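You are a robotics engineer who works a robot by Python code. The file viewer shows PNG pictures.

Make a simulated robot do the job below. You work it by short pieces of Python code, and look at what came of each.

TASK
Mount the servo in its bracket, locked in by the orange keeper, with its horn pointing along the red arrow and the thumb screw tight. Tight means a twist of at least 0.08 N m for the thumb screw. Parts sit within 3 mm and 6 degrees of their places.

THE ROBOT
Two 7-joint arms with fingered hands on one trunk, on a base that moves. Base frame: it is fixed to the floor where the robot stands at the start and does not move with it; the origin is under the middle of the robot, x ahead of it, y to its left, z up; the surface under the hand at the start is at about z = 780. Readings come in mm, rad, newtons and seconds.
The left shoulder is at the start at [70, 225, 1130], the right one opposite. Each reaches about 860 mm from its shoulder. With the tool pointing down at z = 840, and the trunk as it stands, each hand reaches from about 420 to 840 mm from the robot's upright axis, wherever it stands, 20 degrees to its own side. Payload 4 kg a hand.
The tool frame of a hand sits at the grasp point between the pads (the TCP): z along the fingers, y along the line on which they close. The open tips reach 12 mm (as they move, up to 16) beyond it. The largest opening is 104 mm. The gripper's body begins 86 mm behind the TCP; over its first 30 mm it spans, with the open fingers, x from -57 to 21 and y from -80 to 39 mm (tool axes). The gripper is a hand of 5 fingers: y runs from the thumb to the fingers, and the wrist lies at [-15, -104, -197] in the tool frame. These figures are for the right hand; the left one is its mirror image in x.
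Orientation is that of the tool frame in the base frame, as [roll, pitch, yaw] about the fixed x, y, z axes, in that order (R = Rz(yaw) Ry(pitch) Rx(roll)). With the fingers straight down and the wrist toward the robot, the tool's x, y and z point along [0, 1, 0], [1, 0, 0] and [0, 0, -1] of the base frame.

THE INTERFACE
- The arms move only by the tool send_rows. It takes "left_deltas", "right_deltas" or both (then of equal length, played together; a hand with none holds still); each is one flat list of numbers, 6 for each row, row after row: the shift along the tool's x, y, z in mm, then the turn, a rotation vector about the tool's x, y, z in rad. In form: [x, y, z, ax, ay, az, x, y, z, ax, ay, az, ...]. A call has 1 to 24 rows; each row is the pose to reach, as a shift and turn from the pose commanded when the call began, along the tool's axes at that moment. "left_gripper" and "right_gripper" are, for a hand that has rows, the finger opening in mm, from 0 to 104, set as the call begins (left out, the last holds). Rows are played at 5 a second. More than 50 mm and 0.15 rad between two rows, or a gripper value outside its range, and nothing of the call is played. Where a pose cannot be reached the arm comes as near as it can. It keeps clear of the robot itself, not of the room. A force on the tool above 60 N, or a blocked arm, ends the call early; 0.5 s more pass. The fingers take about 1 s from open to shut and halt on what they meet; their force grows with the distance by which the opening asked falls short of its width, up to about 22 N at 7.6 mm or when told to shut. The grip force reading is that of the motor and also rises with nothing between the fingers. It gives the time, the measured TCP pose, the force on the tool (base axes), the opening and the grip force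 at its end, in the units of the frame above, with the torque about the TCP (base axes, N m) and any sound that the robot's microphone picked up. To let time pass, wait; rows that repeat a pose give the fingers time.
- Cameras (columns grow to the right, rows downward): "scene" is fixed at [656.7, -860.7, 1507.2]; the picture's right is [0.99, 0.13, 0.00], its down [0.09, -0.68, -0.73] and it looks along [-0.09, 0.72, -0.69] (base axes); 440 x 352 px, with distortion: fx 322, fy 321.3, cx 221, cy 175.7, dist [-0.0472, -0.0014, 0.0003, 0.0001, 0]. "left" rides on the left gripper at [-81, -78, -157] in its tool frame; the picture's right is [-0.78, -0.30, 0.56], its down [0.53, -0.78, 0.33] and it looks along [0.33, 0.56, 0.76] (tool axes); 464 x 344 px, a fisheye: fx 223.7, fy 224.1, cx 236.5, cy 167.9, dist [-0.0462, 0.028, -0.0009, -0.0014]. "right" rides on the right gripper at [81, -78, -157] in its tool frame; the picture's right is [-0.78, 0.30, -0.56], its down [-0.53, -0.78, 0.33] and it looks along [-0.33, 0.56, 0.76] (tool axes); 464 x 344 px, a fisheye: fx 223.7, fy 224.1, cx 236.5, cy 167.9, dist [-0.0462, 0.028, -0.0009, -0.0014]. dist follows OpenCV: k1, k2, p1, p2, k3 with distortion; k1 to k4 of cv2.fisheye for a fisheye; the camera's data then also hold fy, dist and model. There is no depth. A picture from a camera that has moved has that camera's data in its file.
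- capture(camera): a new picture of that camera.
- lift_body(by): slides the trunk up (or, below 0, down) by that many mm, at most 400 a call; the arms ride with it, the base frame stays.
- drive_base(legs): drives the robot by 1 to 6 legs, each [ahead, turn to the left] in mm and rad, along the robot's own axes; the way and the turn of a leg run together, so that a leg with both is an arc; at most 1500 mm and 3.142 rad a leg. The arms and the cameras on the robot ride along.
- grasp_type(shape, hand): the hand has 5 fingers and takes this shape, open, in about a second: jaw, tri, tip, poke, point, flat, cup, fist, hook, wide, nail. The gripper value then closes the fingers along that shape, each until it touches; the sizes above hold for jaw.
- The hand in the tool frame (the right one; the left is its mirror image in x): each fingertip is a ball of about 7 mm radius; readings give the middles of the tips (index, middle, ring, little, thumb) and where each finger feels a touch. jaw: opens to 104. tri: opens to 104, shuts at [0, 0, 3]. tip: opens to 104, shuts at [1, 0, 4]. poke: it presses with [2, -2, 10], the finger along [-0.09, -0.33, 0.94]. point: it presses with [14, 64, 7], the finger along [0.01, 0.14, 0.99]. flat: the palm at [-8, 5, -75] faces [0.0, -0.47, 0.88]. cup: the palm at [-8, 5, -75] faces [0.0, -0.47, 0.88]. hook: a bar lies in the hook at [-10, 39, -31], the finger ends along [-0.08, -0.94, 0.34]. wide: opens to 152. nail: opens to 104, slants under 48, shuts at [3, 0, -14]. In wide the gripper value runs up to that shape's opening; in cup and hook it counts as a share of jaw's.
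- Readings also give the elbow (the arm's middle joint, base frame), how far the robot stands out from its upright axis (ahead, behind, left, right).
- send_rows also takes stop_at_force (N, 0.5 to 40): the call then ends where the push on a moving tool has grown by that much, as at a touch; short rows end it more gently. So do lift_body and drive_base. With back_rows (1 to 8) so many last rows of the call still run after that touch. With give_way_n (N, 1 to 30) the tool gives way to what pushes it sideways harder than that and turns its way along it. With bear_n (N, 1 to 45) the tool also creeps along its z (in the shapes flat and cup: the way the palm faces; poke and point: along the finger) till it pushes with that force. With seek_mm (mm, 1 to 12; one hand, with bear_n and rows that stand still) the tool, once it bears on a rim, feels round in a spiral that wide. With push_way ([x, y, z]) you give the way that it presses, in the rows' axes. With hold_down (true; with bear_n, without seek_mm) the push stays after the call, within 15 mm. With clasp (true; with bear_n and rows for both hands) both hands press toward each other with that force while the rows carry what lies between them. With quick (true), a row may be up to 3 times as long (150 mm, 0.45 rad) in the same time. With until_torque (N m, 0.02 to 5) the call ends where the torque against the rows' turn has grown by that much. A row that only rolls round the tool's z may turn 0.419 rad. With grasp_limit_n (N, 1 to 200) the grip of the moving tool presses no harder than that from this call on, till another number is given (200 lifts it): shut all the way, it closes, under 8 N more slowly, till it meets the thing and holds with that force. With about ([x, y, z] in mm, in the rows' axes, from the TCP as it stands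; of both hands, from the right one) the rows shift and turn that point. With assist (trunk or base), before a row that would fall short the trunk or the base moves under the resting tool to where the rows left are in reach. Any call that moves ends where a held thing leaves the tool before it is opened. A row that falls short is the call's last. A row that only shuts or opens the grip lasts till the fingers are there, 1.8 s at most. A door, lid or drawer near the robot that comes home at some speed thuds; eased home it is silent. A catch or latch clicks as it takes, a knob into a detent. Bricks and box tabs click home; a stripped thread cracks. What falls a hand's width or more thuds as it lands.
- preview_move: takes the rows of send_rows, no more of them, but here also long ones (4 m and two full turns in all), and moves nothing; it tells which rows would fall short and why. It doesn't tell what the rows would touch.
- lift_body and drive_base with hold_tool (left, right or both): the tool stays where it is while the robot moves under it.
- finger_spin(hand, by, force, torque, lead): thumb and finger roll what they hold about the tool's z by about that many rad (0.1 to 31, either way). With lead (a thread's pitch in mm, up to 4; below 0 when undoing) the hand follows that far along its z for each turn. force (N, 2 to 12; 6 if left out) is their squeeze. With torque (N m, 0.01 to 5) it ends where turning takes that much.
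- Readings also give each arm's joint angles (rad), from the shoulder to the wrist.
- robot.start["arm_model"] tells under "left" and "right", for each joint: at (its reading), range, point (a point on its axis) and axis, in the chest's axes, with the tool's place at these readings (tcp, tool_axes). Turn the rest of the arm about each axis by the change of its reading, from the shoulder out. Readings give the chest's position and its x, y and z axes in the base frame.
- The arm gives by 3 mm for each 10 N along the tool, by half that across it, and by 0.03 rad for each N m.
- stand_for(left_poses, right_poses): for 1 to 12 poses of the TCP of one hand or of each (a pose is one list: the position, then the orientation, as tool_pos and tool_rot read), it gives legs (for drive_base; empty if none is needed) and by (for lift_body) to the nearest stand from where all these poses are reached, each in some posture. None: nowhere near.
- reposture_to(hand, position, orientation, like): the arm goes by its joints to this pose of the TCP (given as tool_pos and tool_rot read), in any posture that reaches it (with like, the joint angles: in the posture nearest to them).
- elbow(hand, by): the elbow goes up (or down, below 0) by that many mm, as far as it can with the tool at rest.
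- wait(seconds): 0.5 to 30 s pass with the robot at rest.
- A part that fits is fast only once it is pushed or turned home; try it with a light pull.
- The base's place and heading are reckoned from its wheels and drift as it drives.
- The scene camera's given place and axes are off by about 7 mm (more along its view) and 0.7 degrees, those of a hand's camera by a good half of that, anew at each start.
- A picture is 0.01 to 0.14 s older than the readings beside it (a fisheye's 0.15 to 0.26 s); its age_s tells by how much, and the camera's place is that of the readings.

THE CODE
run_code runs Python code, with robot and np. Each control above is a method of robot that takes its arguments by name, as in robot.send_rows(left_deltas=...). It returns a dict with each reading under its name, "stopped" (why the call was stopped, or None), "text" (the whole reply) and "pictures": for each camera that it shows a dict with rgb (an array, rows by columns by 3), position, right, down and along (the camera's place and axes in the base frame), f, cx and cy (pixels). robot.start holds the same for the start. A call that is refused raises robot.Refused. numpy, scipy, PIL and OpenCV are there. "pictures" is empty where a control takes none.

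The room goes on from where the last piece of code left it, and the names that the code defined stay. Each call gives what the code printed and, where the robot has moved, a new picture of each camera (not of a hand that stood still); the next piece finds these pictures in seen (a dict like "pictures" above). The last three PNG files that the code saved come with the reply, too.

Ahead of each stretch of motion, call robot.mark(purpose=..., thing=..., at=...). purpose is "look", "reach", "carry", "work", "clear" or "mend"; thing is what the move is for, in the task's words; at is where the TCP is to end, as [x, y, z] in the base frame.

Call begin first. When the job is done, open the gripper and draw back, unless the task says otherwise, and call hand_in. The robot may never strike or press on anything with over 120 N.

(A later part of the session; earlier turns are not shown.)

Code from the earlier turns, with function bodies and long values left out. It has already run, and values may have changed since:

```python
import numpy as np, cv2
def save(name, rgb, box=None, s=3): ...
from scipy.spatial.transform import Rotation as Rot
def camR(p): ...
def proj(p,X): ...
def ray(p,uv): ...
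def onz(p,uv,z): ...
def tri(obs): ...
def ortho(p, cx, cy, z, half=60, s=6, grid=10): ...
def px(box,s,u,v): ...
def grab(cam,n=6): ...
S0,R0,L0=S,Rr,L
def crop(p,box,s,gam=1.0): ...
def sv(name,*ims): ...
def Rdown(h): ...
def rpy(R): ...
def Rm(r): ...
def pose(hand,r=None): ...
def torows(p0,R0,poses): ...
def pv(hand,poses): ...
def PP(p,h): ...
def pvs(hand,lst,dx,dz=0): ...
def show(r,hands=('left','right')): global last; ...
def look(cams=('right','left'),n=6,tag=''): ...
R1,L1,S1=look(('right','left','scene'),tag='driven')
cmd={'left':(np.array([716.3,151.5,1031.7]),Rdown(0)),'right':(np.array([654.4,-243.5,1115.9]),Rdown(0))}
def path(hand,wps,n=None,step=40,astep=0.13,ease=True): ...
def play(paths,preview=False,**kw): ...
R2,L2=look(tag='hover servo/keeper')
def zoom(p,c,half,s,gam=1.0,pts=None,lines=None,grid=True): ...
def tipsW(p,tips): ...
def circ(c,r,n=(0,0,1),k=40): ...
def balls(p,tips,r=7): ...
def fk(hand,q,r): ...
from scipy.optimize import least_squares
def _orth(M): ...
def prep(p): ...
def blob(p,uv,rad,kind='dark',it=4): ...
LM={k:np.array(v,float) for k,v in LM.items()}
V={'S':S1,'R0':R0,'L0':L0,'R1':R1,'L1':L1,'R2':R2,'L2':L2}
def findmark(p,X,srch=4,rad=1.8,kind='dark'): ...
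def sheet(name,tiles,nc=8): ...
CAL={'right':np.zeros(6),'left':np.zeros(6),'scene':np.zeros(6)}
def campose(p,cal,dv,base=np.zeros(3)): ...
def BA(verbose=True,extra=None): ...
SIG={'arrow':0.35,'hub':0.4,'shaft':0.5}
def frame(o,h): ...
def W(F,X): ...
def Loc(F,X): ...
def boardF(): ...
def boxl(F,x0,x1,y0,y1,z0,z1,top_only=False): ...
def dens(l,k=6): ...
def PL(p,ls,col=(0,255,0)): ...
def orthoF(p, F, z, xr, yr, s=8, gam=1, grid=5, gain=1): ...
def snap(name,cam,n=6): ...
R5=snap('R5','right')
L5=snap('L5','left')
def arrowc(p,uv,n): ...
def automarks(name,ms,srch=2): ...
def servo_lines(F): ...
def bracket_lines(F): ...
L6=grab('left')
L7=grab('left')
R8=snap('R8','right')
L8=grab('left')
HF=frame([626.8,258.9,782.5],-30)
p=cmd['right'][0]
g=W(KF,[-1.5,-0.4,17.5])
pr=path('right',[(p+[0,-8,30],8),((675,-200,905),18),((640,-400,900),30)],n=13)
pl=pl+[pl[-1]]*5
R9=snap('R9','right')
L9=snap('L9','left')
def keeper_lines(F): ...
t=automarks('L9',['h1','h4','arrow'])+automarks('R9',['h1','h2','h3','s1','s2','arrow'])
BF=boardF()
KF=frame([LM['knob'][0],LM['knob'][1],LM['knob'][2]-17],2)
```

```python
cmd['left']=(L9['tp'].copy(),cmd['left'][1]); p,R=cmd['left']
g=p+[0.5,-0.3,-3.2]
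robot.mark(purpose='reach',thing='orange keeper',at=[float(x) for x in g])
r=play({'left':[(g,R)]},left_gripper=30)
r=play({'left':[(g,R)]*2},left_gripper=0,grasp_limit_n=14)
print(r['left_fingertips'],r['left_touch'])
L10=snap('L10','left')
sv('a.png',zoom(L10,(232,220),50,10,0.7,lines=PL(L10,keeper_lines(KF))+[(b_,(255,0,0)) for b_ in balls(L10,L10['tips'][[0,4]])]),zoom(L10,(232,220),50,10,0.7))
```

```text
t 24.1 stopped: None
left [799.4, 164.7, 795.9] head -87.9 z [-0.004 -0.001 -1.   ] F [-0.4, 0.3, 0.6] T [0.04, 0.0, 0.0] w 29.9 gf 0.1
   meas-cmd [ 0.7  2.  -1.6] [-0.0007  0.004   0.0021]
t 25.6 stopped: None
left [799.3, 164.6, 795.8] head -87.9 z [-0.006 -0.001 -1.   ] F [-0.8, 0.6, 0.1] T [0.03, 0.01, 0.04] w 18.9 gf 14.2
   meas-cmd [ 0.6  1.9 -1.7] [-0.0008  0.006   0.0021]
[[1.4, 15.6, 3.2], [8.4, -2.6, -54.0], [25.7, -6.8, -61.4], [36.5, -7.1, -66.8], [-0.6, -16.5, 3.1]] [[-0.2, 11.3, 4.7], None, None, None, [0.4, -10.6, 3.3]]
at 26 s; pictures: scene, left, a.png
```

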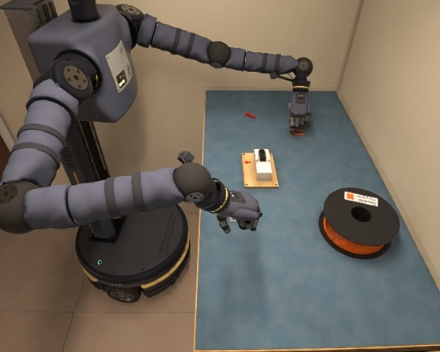

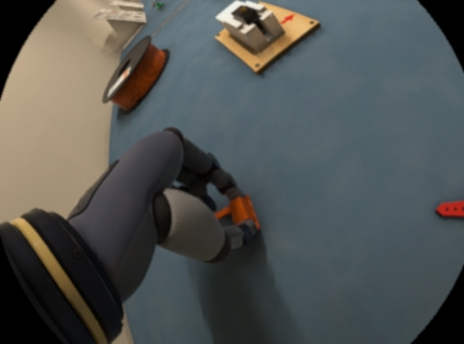

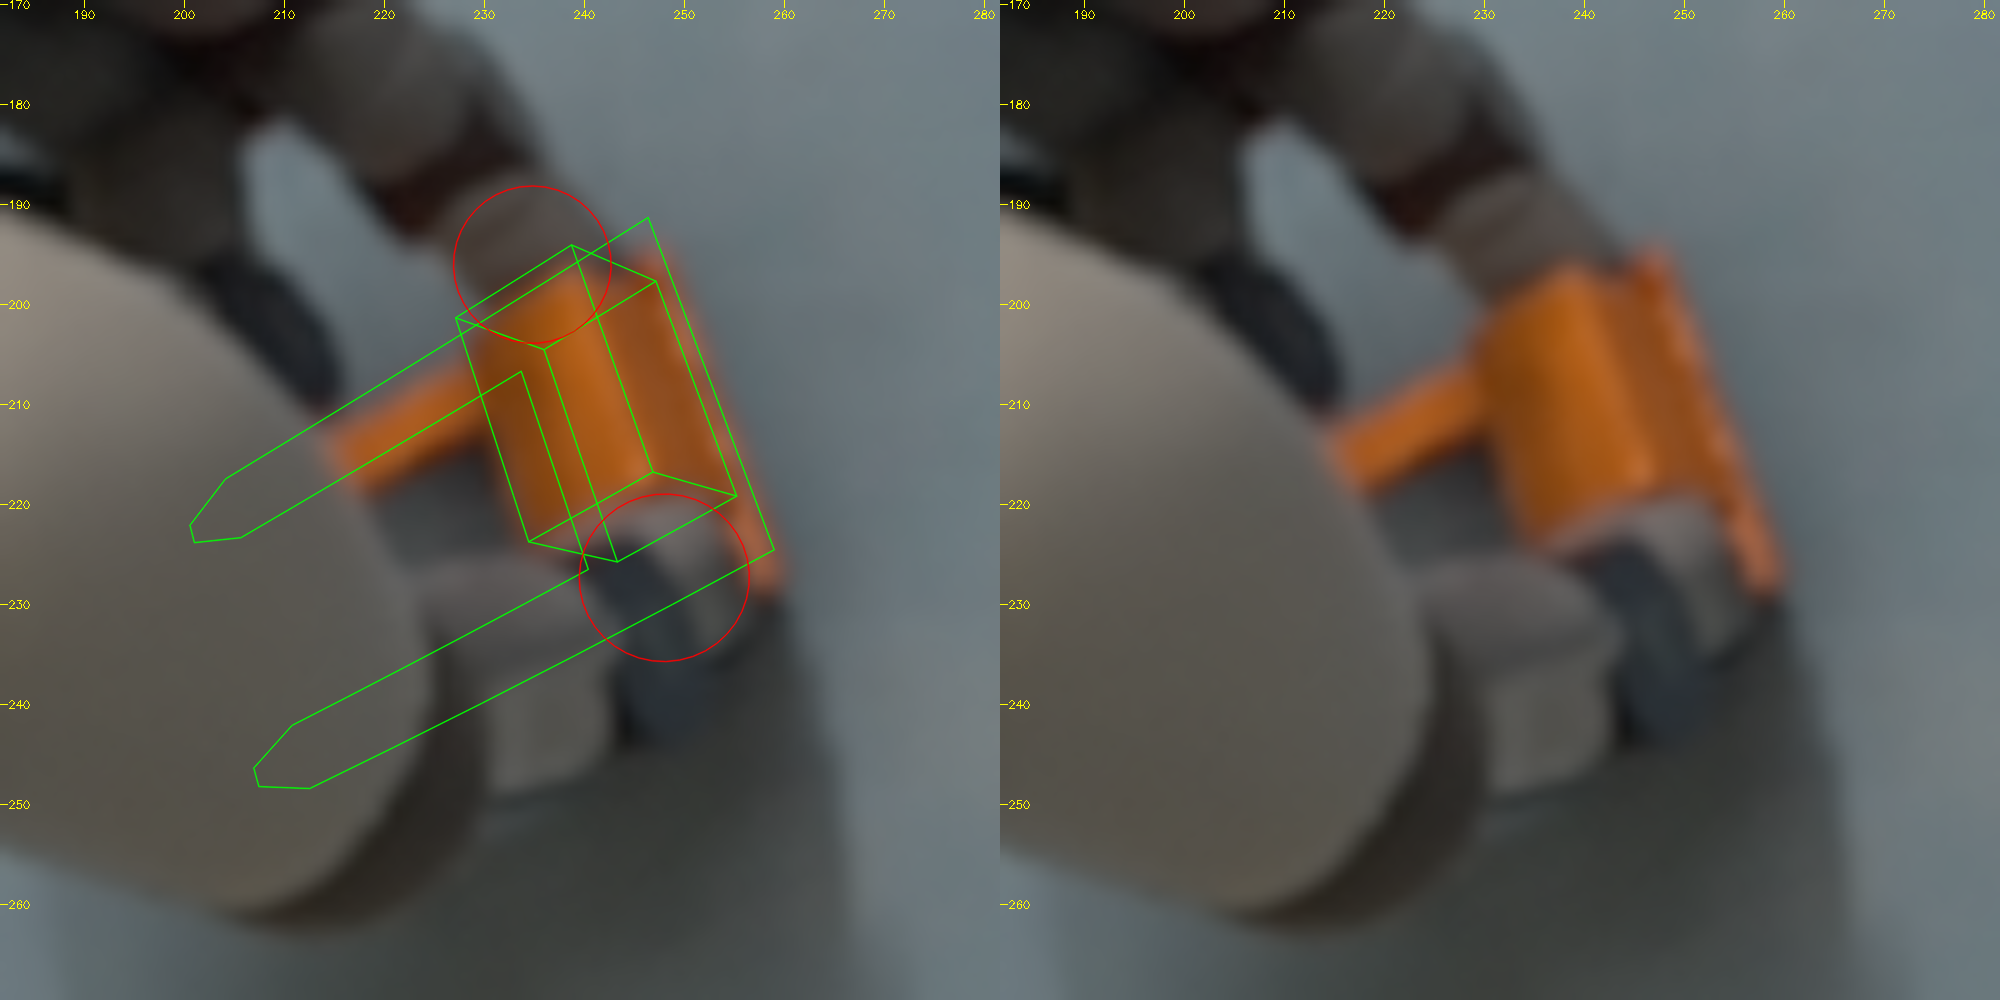

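```python
V.pop('L10')
cmd['left']=((L10['tp']+cmd['left'][0])/2,cmd['left'][1]); p=cmd['left'][0]
t=W(BF,[8.55,-68.5,0]); t[2]=847.5; print(p,t)
ps=path('left',[(p+[-1,-3,30],-85),((785,110,880),-62),((735,-70,888),-10),(t+[0,-3,20],8),(t,8)],n=20)
print(play({'left':ps},preview=True))
robot.mark(purpose='carry',thing='orange keeper',at=[float(x) for x in t])
r=play({'left':ps}); print(r['left_fingertips'],r['left_touch'])
L11=snap('L11','left'); R11=grab('right'); S11=grab('scene')
def like(q,p):
    for z in ('position','right','down','along','tp','tR'):
        if z in p: q[z]=p[z]
like(R11,R9); like(S11,S1)
sv('a.png',zoom(L11,(225,220),60,8,0.8),zoom(R11,(130,35),35,14,1.0))
```

```text
[798.88770843 163.21443439 796.91642514] [ 704.72926493 -137.17958138  847.5       ]
every row is in reach
left fingertips at the last pose, as now bent (base frame): [[720.0, -136.0, 844.0], [701.0, -130.0, 901.0], [695.0, -114.0, 909.0], [694.0, -103.0, 914.0], [689.0, -140.0, 844.0]]
t 30.2 stopped: None
left [705.0, -137.1, 847.2] head 8.0 z [-0.001  0.006 -1.   ] F [0.1, -0.6, 1.0] T [0.03, 0.03, -0.05] w 18.9 gf 14.6
   meas-cmd [ 0.3  0.1 -0.3] [ 0.0059  0.0012 -0.0004]
[[1.4, 15.6, 3.2], [8.0, -1.3, -59.2], [25.1, -3.6, -66.1], [37.3, -6.1, -70.0], [-0.6, -16.5, 3.1]] [[-0.7, 11.0, 4.0], None, None, None, [0.9, -11.0, 3.2]]
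at 30 s; pictures: scene, left, a.png
```

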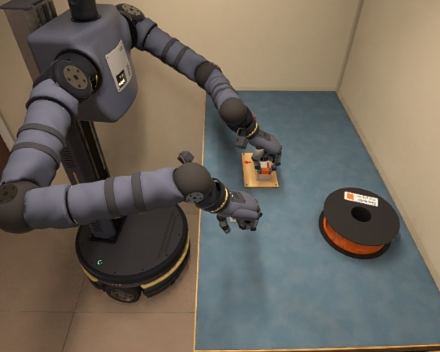

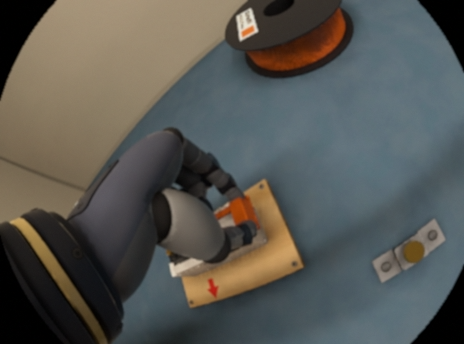

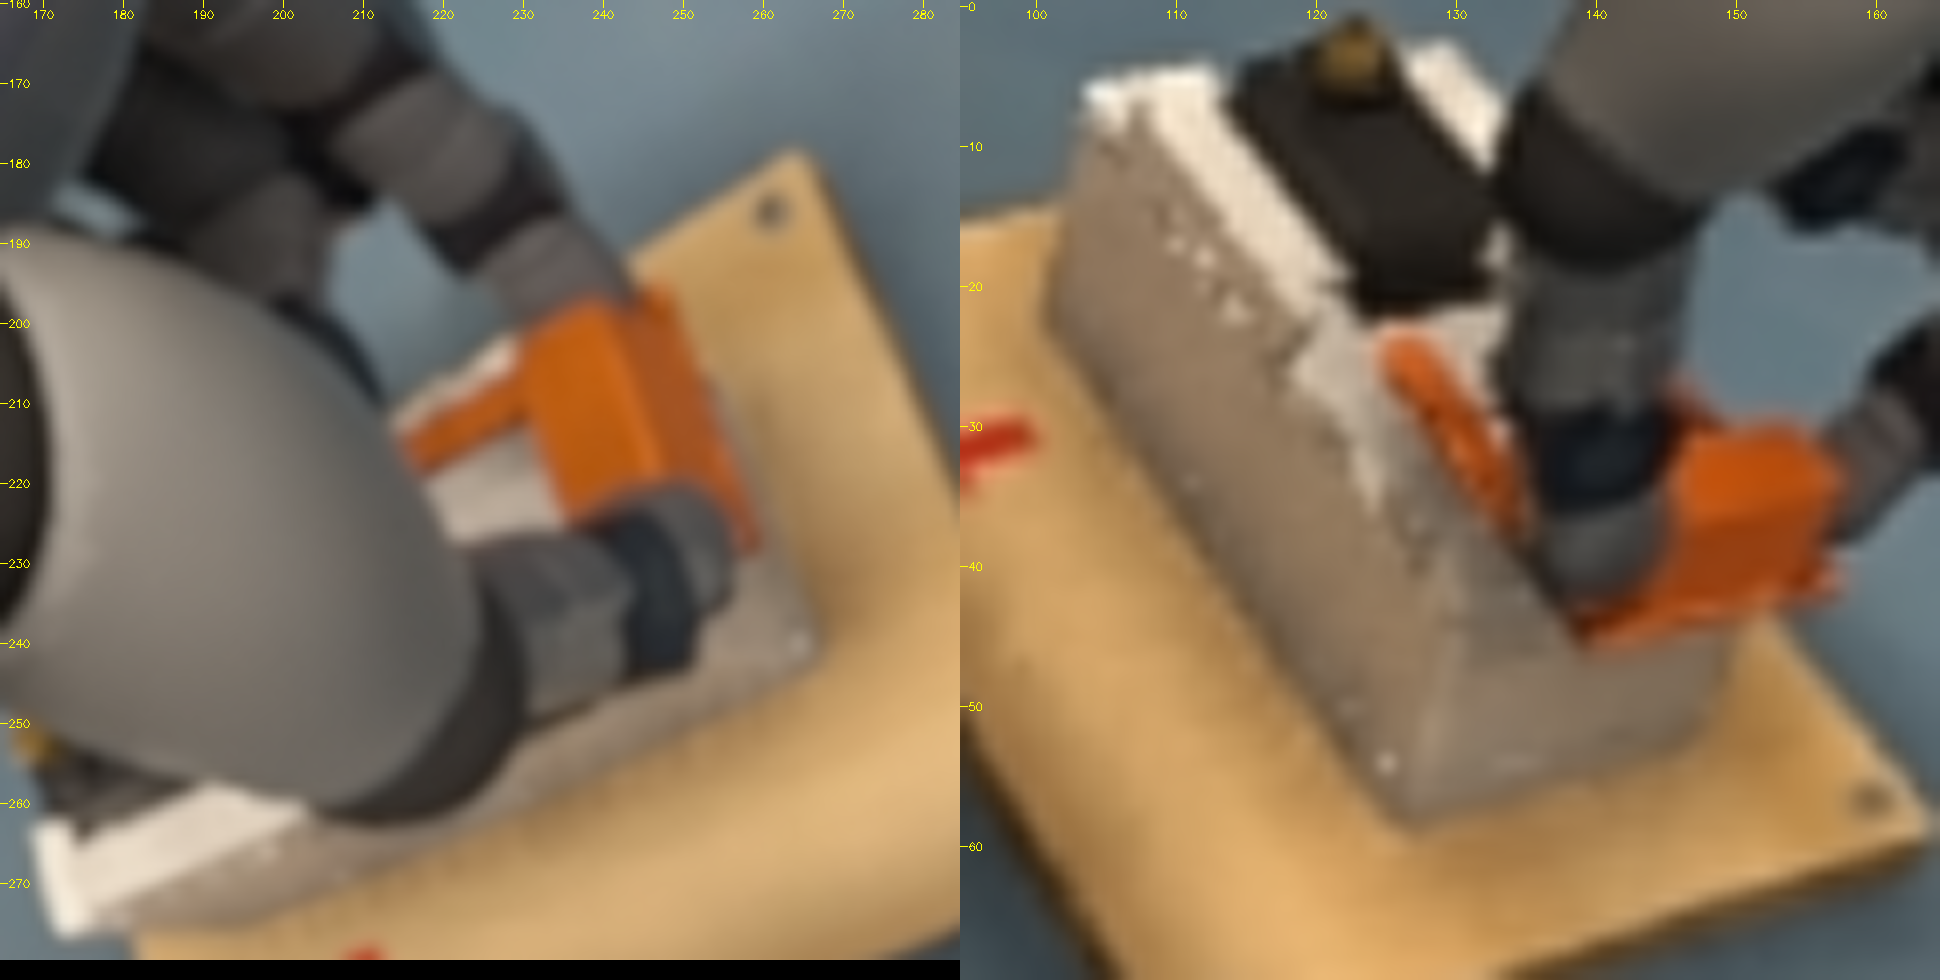

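```python
t=automarks('L11',['h1','h2','h3','s1','s2','arrow']); sheet('c.png',t,6)
L11['obs']['knobH']=np.array([238.2,210.4]); R9['obs']['knobH']=np.array([150.6,32.9]); LM['knobH']=W(BF,[8.5,-67,58]); SIG['knobH']=0.5
R9['obs']['shaftS']=blob(R11,(122.5,3.5),2.6,'yellow')+[0.1,-0.7]
BA(False); BF=boardF(); hb=np.degrees(np.arctan2(BF[1][1,0],BF[1][0,0])); like(R11,R9); like(S11,S1)
print(Loc(BF,LM['knobH']),Loc(BF,LM['shaftS']),Loc(BF,L11['tp']),((LM['knobH']-L11['tp'])@L11['tR']).round(2))
def keeper_lines(F):
    o=[[-8,17],[46,17],[52,14.5],[52,12.5],[46,10.3],[9.5,10.3],[9.5,-10.3],[46,-10.3],[52,-12.5],[52,-14.5],[46,-17],[-8,-17],[-8,17]]
    return [W(F,[[x,y,3.3] for x,y in o])]+boxl(F,-6.3,6.3,-10.8,10.8,3.3,18)
def bracket_lines(F):
    return boxl(F,-14.3,31.4,-57.8,57.8,0,34.7)+boxl(F,-14.3,-5.5,-8,44,34.7,41.7)+boxl(F,22.6,31.4,-8,44,34.7,41.7)
KH=frame(LM['knobH']-[0,0,18],hb+90)
sv('a.png',zoom(L11,(225,220),50,10,0.8,lines=PL(L11,keeper_lines(KH))+PL(L11,bracket_lines(BF),(255,255,0))),zoom(R11,(133,32),30,16,1.0,lines=PL(R11,keeper_lines(KH))+PL(R11,bracket_lines(BF),(255,255,0))))
sv('b.png',zoom(S11,(265,166),18,26,0.9,lines=PL(S11,keeper_lines(KH))),orthoF(L11,KH,3.3,(-20,55),(-28,28),12,0.9),orthoF(R11,KH,3.3,(-20,55),(-28,28),12,0.9))
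```

```text
cost 61.4 base [ 1.211e+00 -1.850e-01 -1.000e-03]
right [1.1 3.3 2.8] [ 0.0018 -0.0049 -0.0009] sd [0.6 0.6 0.8]
left [0.9 3.2 3.7] [ 0.0009  0.0099 -0.0004] sd [0.7 0.7 0.8]
scene [ 2.6 -4.5  0.5] [-0.0094 -0.0084 -0.0003] sd [3.7 2.5 4.3]
h1 [630.2  -3.2 790.3] [0.5 0.5 0.8]
h2 [ 651.4 -151.5  790.3] [0.5 0.5 0.8]
h3 [ 743.7 -138.2  790.3] [0.5 0.4 0.8]
h4 [722.5  10.1 790.3] [0.5 0.4 0.8]
s1 [ 617.5 -234.6  784.8] [0.6 0.5 0.8]
s2 [ 625.1 -284.8  784.6] [0.6 0.5 0.8]
arrow [645.6 -44.3 789.6] [0.5 0.5 0.8]
hub [626.6 258.9 789.7] [0.9 0.9 1.9]
shaft [ 680.7 -512.3  829.3] [1.  0.7 1.6]
c1 [ 704.7 -533.8  819.8] [2.5 1.2 3.6]
c2 [ 680.5 -492.8  809.9] [2.3 0.7 4.2]
c3 [ 669.9 -509.4  774.9] [2.9 1.1 7.1]
c4 [ 685.4 -499.3  819.2] [2.2 0.8 3.7]
shaftH [690.6 -39.2 882.8] [0.6 0.7 1. ]
shaftS [690.9 -37.9 844.8] [0.6 0.6 1. ]
knob [800.1 162.5 798.4] [0.7 0.5 1. ]
knobH [ 701.3 -141.3  854.5] [1.2 1.6 2.3]
[  4.22185576 -71.90006009  64.17861625] [ 8.5440157  31.87084626 54.44504222] [  7.97123943 -69.17140562  56.6445117 ] [-2.7  -3.74 -7.55]
at 30 s; pictures: c.png, a.png
```

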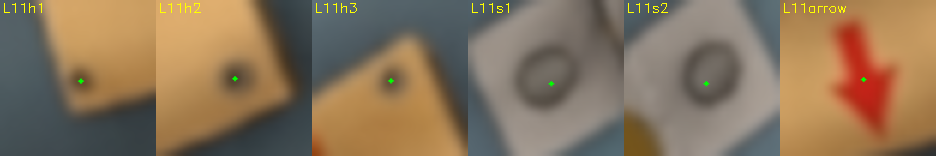

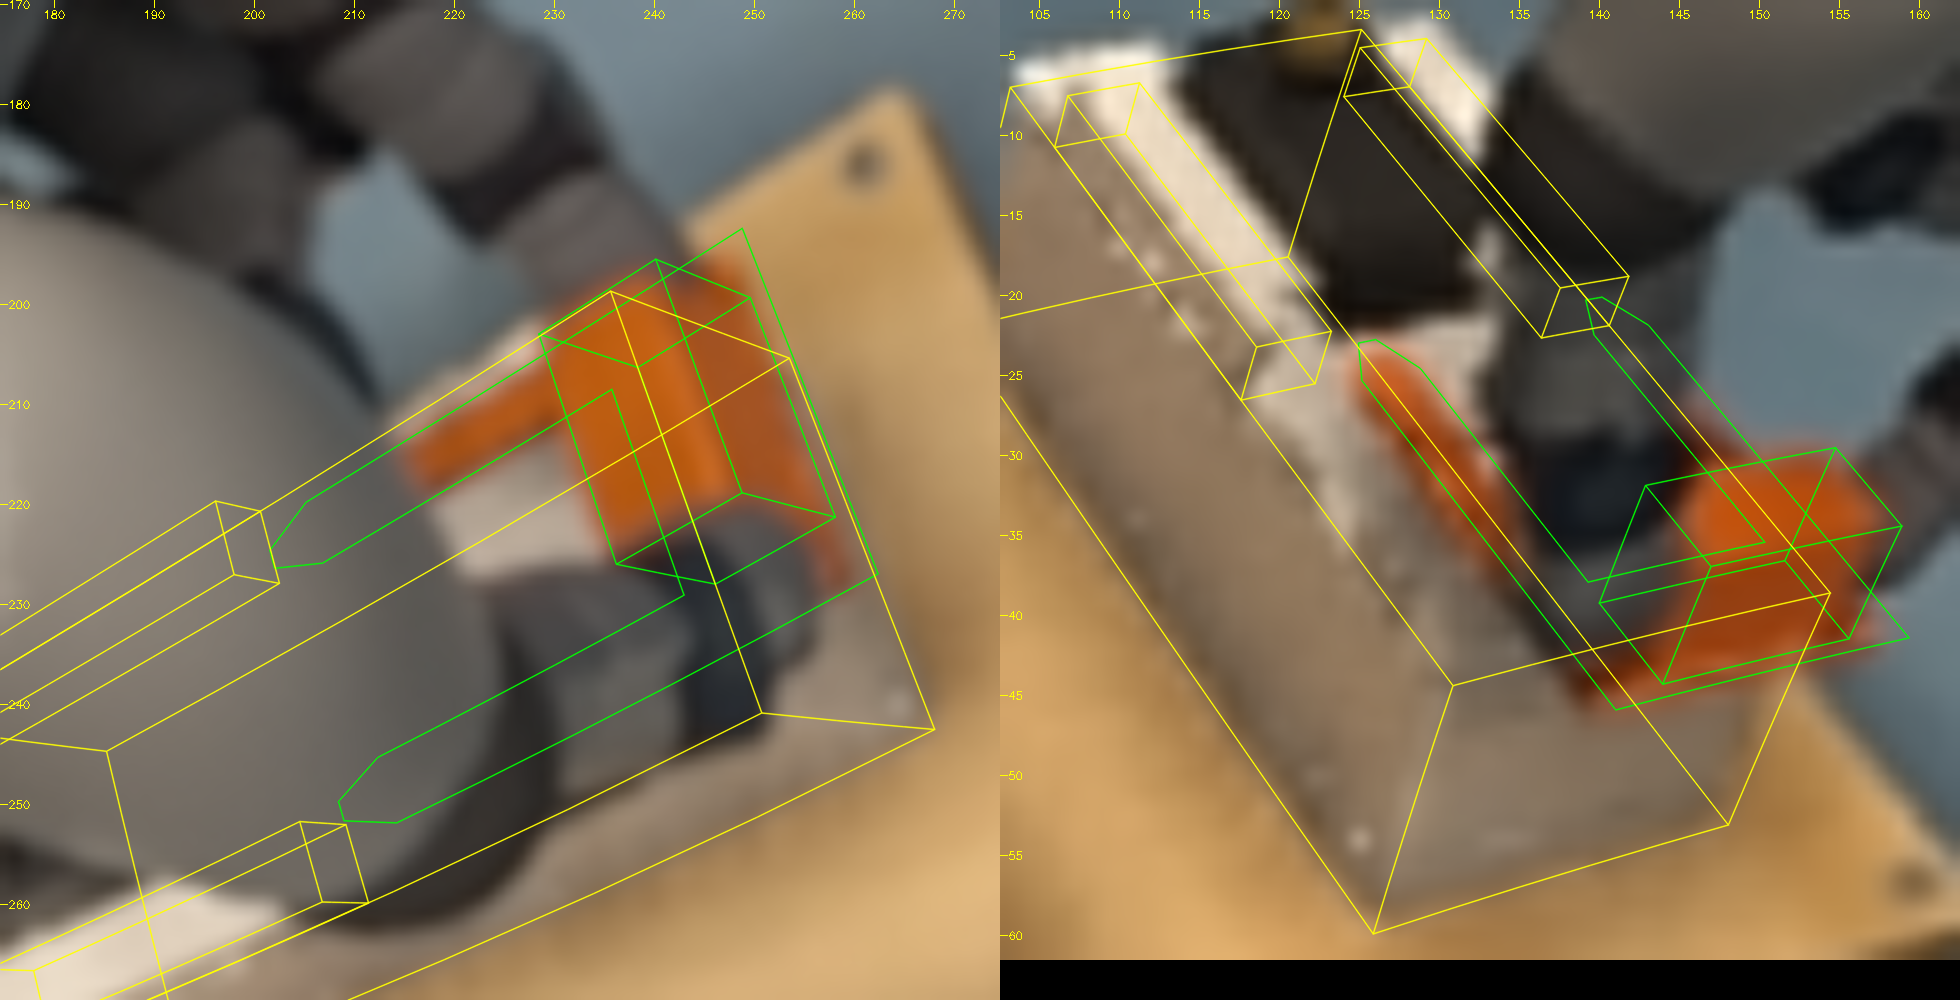

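```python
R9['obs'].pop('knobH'); L11['obs'].pop('knobH')
L11['obs']['s1']=L11['obs']['s1']+[-0.7,-1.2]; L11['obs']['s2']=L11['obs']['s2']+[0.7,-1.6]
for m in ('s1','s2'): SIG[m]=0.35
BA(False); BF=boardF(); hb=np.degrees(np.arctan2(BF[1][1,0],BF[1][0,0])); like(R11,R9); like(S11,S1)
for q in (L5,L6,L7,L8): like(q,L2)
def atdepth(p,uv,zt):
    v=ray(p,uv)[0]@p['tR']; c=(p['position']-p['tp'])@p['tR']; return c+v*(zt-c[2])/v[2]
for zt in (-2.5,-1.3,0): print(zt,atdepth(L11,(238.2,210.4),zt))
kt=atdepth(L11,(238.2,210.4),-1.5)
KH=frame(tipsW(L11,kt)-[0,0,18],hb+90); print(Loc(BF,KH[0]),Loc(BF,L11['tp']))
def bracket_lines(F,h=35.7):
    return boxl(F,-14.3,31.4,-57.8,57.8,0,h)+boxl(F,-14.3,-5.5,-8,44,h,h+7)+boxl(F,22.6,31.4,-8,44,h,h+7)
sv('a.png',zoom(L11,(225,220),50,10,0.8,lines=PL(L11,keeper_lines(KH))+PL(L11,bracket_lines(BF),(255,255,0))),zoom(R11,(133,32),30,16,1.0,lines=PL(R11,keeper_lines(KH))+PL(R11,bracket_lines(BF),(255,255,0))))
sv('b.png',zoom(S11,(265,166),18,26,0.9,lines=PL(S11,keeper_lines(KH))),orthoF(L11,KH,3.3,(-20,55),(-28,28),12,0.9),orthoF(R11,KH,3.3,(-20,55),(-28,28),12,0.9))
```

```text
cost 46.3 base [ 1.177e+00 -3.960e-01 -1.000e-03]
right [1.1 3.3 2.8] [ 0.0018 -0.0046 -0.0007] sd [0.6 0.6 0.8]
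left [1.  2.9 3.8] [0.0001 0.0101 0.0008] sd [0.7 0.7 0.8]
scene [ 2.6 -5.1  0. ] [-0.0086 -0.0089  0.0003] sd [3.8 2.8 4.3]
h1 [630.1  -3.  790.3] [0.5 0.5 0.8]
h2 [ 651.2 -151.3  790.4] [0.5 0.5 0.8]
h3 [ 743.5 -138.2  790.4] [0.5 0.4 0.8]
h4 [722.4  10.2 790.4] [0.5 0.4 0.8]
s1 [ 617.6 -234.2  784.9] [0.6 0.5 0.9]
s2 [ 625.2 -285.1  784.9] [0.6 0.6 0.9]
arrow [645.5 -44.2 789.7] [0.5 0.5 0.8]
hub [626.8 259.1 789.3] [0.9 0.9 1.9]
shaft [ 680.9 -512.3  829.3] [1.1 0.7 1.8]
c1 [ 704.7 -533.7  819.9] [2.6 1.2 3.7]
c2 [ 680.3 -492.8  810.3] [2.3 0.7 4.3]
c3 [ 669.7 -509.3  775.5] [3.  1.1 7.3]
c4 [ 685.3 -499.3  819.6] [2.3 0.8 3.8]
shaftH [690.5 -39.1 882.8] [0.6 0.7 1. ]
shaftS [690.8 -37.8 844.8] [0.6 0.6 1. ]
knob [800.3 162.5 798.5] [0.7 0.5 1.1]
-2.5 [-0.08200284 -1.24253814 -2.5       ]
-1.3 [ 0.55428531 -0.65447114 -1.3       ]
0 [ 1.24359748 -0.01739855  0.        ]
[  7.03553699 -68.79343371  39.98759626] [  7.78557411 -69.23667857  56.4848905 ]
at 30 s; pictures: a.png
```

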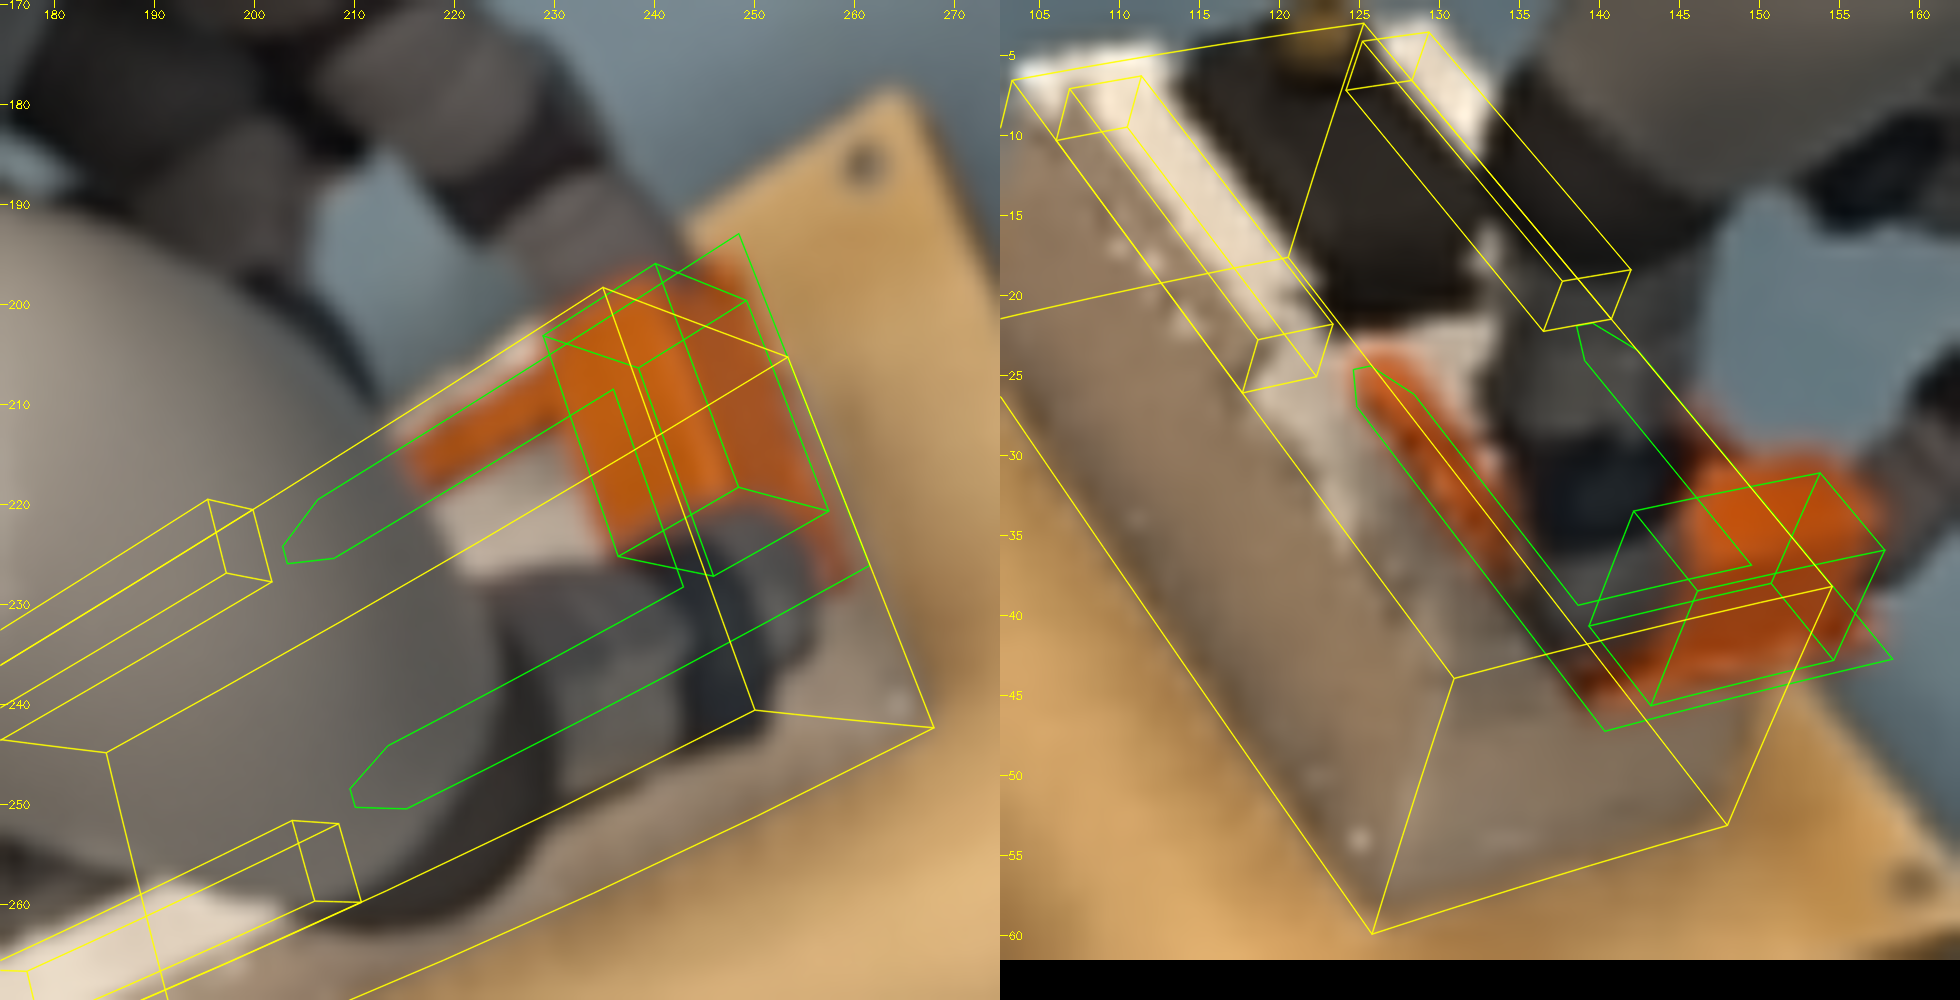

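```python
R11=snap('R11','right'); R11['obs']['shaftS']=R9['obs'].pop('shaftS')
t=automarks('R11',['h1','h2','h3','s1','s2','arrow']); sheet('c.png',t,6)
print({m:(R11['obs'][m]-R9['obs'][m]).round(2) for m in R9['obs']})
def shift(a,b,box):
    A=a['rgbf'][box[1]:box[3],box[0]:box[2]].mean(2).astype(np.float32); B=b['rgbf'][box[1]:box[3],box[0]:box[2]].mean(2).astype(np.float32)
    M=np.eye(2,3,dtype=np.float32); cc,M=cv2.findTransformECC(A,B,M,cv2.MOTION_TRANSLATION); return M[:,2].round(2),round(cc,3)
print(shift(L2,L5,(315,65,345,95)),shift(L2,L8,(315,65,345,95)),shift(L2,L8,(400,220,455,255)))
BA(False); BF=boardF(); hb=np.degrees(np.arctan2(BF[1][1,0],BF[1][0,0])); like(S11,S1)
KH=frame(tipsW(L11,atdepth(L11,(238.2,210.4),-1.0))-[0,0,18],hb+90); print(Loc(BF,KH[0]),Loc(BF,L11['tp']),Loc(BF,LM['shaftS']))
sv('a.png',zoom(L11,(225,220),50,10,0.8,lines=PL(L11,keeper_lines(KH))+PL(L11,bracket_lines(BF),(255,255,0))),zoom(R11,(133,32),30,16,1.0,lines=PL(R11,keeper_lines(KH))+PL(R11,bracket_lines(BF),(255,255,0))))
sv('d.png',zoom(S11,(265,166),18,26,0.9,lines=PL(S11,keeper_lines(KH))),zoom(R9,(125,32),35,14,2.0,lines=PL(R9,bracket_lines(BF),(255,0,0))))
```

```text
{'h1': array([ 0.05, -1.15]), 'h2': array([-0.13, -1.04]), 'h3': array([ 0.05, -0.67]), 's1': array([-0.33, -1.01]), 's2': array([-0.1 , -1.32]), 'arrow': array([-0.11, -0.68])}
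(array([-0.79,  0.33], dtype=float32), 0.983) (array([-0.95,  0.09], dtype=float32), 0.987) (array([ 0.12, -0.88], dtype=float32), 0.976)
cost 47.8 base [ 1.03e+00 -2.58e-01 -1.00e-03]
right [1.3 3.1 2.8] [ 0.0008 -0.0052 -0.0009] sd [0.6 0.6 0.8]
left [1.  2.9 3.8] [0.0002 0.0099 0.0008] sd [0.7 0.7 0.8]
scene [ 2.8 -5.3  0.1] [-0.0086 -0.0087  0.0003] sd [3.8 2.7 4.3]
h1 [630.1  -3.1 790.3] [0.5 0.4 0.8]
h2 [ 651.2 -151.4  790.3] [0.5 0.4 0.8]
h3 [ 743.5 -138.3  790.3] [0.5 0.4 0.8]
h4 [722.5  10.1 790.3] [0.5 0.4 0.8]
s1 [ 617.6 -234.3  784.9] [0.6 0.5 0.8]
s2 [ 625.1 -285.2  784.9] [0.6 0.5 0.8]
arrow [645.5 -44.3 789.6] [0.5 0.5 0.8]
hub [626.7 259.1 789.1] [0.9 0.9 1.9]
shaft [ 680.9 -512.4  829.2] [1.1 0.7 1.8]
c1 [ 704.7 -533.8  819.9] [2.5 1.2 3.7]
c2 [ 680.4 -492.9  810.2] [2.3 0.7 4.3]
c3 [ 669.8 -509.4  775.3] [3.  1.1 7.3]
c4 [ 685.3 -499.4  819.5] [2.3 0.7 3.8]
shaftH [690.5 -39.2 882.7] [0.6 0.7 1. ]
shaftS [691.  -38.3 843.9] [0.6 0.6 0.9]
knob [800.2 162.5 798.4] [0.7 0.5 1. ]
[  7.24280068 -68.59819257  39.60465576] [  7.75046076 -69.28176871  56.60034092] [ 8.68570669 31.41060862 53.56328015]
at 30 s; pictures: c.png, a.png, d.png
```

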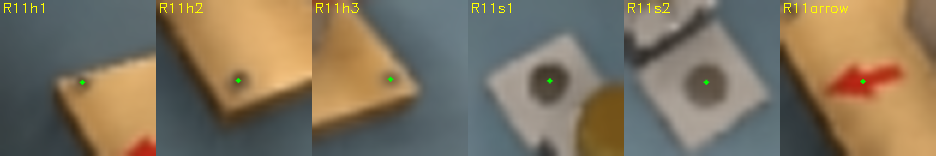

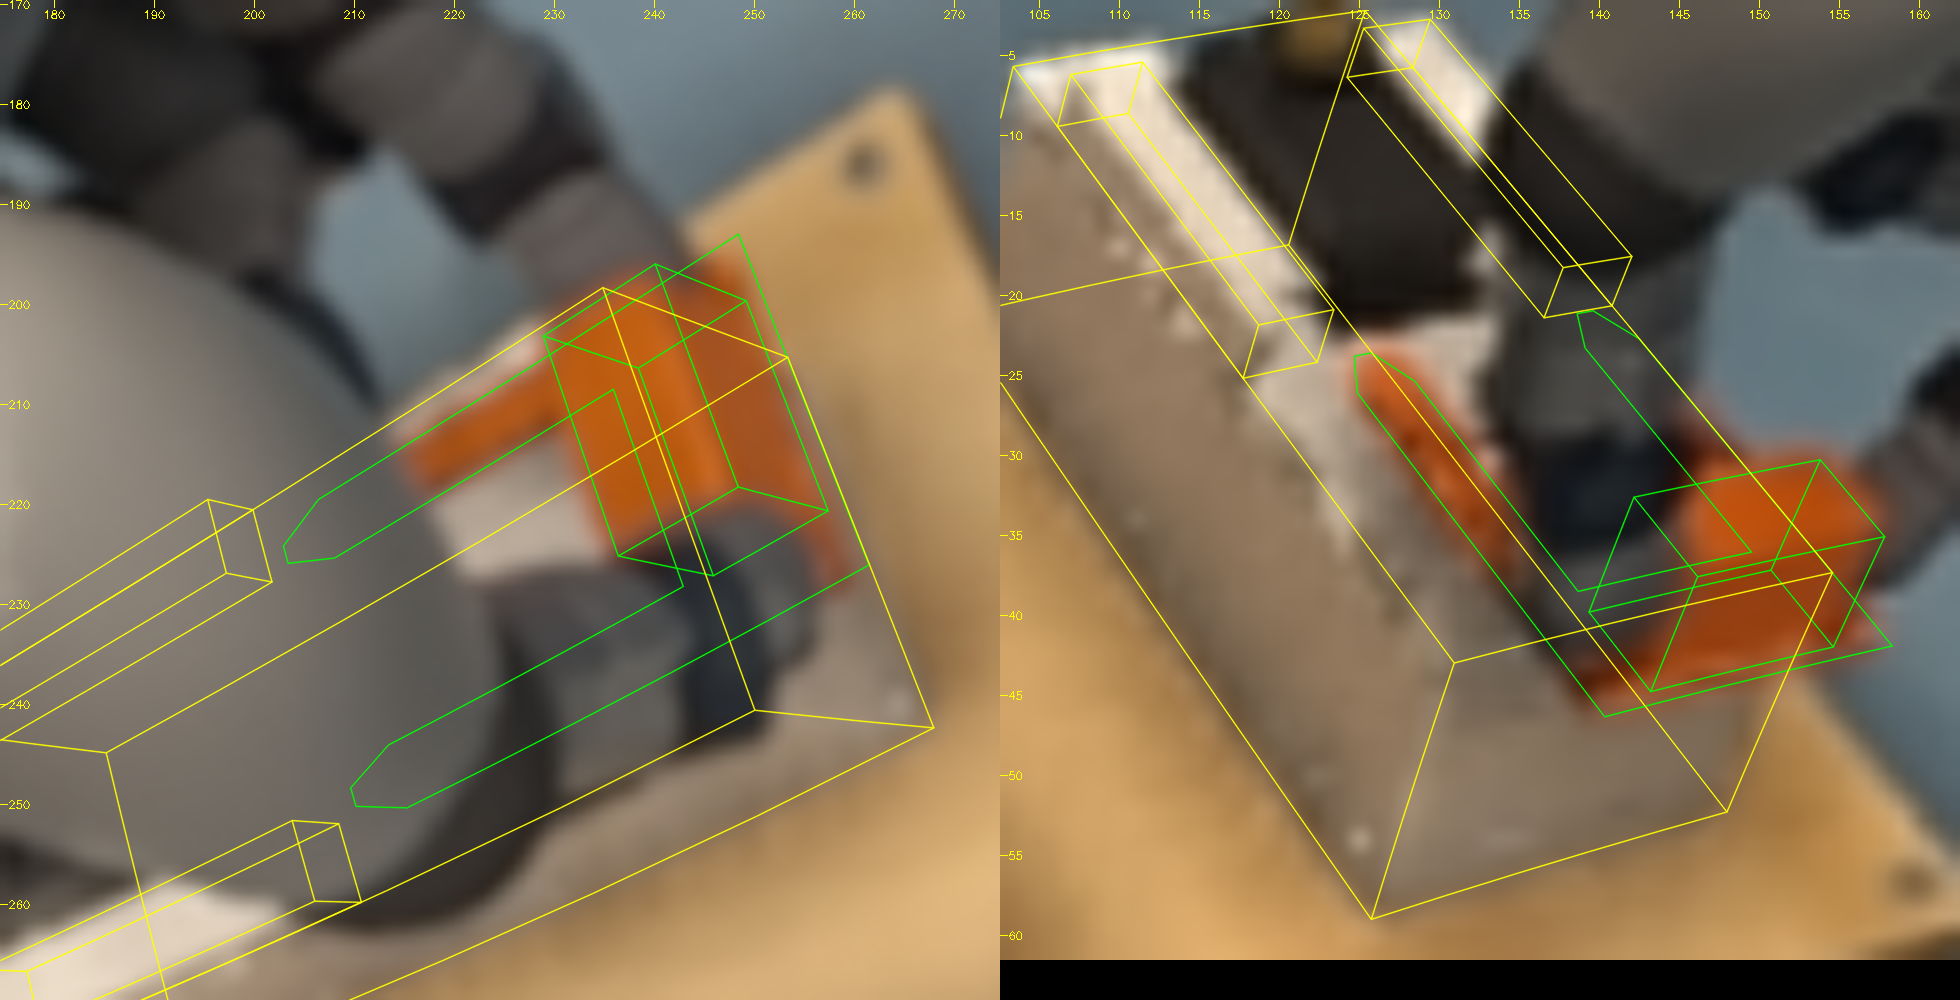

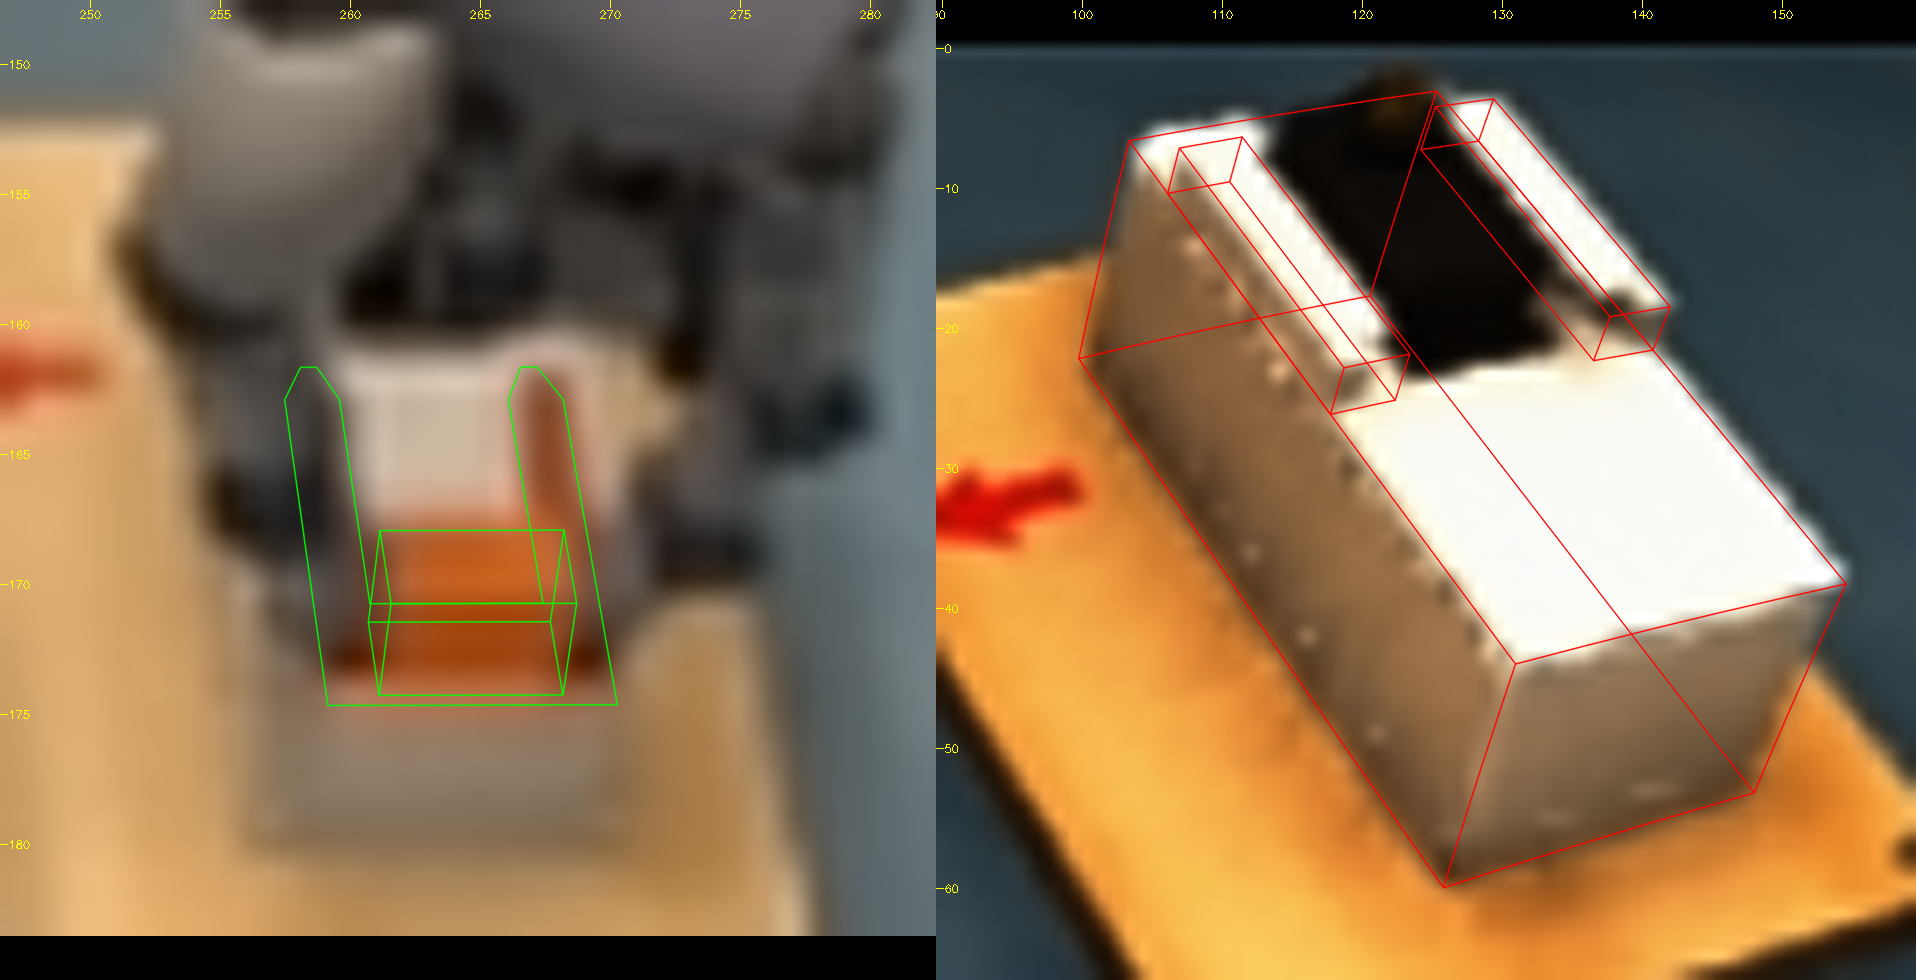

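```python
p,R=cmd['left']
Rk=R@Rot.from_rotvec([0,-0.014,0]).as_matrix()
print((Rk@[1,0,0])[2],(R@[1,0,0])[2])
p1=p+BF[1]@[0.6,5,0]
ps=[(p+BF[1]@[0.4,3,-1],Rk)]+[(p1+[0,0,-d],Rk) for d in (2.2,3.2,4,4.7,5.4,6.1,6.8,7.5,8.2)]
robot.mark(purpose='carry',thing='orange keeper',at=[float(x) for x in p1+[0,0,-5]])
r=play({'left':ps},stop_at_force=2)
print(r['left_fingertips'],r['left_touch'])
def resect(p,ms=None,verbose=True):
    ms=ms or list(p['obs'])
    def res(dv):
        q=campose(p,CAL[p['cam']],dv); e=(proj(q,np.array([LM[m] for m in ms]))-np.array([p['obs'][m] for m in ms]))/np.array([SIG.get(m,0.2) for m in ms])[:,None]
        return np.r_[e.ravel(),dv[:3]/0.8,dv[3:]/0.0015]
    s=least_squares(res,np.zeros(6),x_scale=[1,1,1,.002,.002,.002],loss='soft_l1',f_scale=2); p['dv']=s.x; like(p,campose(p,CAL[p['cam']],s.x))
    if verbose: print(p['tag'],'dv',s.x[:3].round(1),'cost %.1f'%s.cost,'tcp in board',Loc(BF,p['tp']).round(1))
def loc(name,cam,ms):
    p=snap(name,cam); t=automarks(name,ms); resect(p); t=automarks(name,ms); resect(p,verbose=False); sheet('marks.png',t,len(t)); return p
L12=loc('L12','left',['h1','h2','h3','arrow']); R12=loc('R12','right',['h1','h2','h3','s1','s2','arrow']); S12=grab('scene'); like(S12,S1)
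KH=frame(tipsW(L12,atdepth(L11,(238.2,210.4),-1.0))-[0,0,18],hb+90); print(Loc(BF,KH[0]))
sv('a.png',zoom(L12,(225,220),50,10,0.8,lines=PL(L12,keeper_lines(KH))),zoom(R12,(133,32),30,16,1.0,lines=PL(R12,keeper_lines(KH))))
sv('d.png',zoom(S12,(265,166),18,26,0.9),zoom(R12,(133,32),30,16,1.0))
```

```text
-0.013999542671148512 0.0
t 32.6 stopped: stopped in row 10 (left hand): the force on the tool changed by as much as was asked; the commanded pose now lies on the row's line, as far along as the tool got
left [705.0, -133.1, 842.6] head 8.1 z [ 0.    -0.013 -1.   ] F [0.4, 0.5, 0.5] T [0.0, -0.01, 0.0] w 19.0 gf 13.7
   meas-cmd [0. 0. 0.] [0. 0. 0.]
[[1.4, 15.6, 3.2], [8.0, -1.3, -59.2], [25.1, -3.6, -66.1], [37.3, -6.1, -70.0], [-0.6, -16.5, 3.1]] [[0.3, 10.7, 3.4], None, None, None, [-0.1, -10.6, 3.2]]
L12 dv [ 0.7  0.7 -0.1] cost 1.0 tcp in board [  9.7 -64.3  51.8]
R12 dv [-0.1 -0.   0.3] cost 57.4 tcp in board [ -93.5 -320.4  110.4]
[  9.15967665 -63.6407188   34.79448068]
at 33 s; pictures: scene, left, marks.png, a.png, d.png
```

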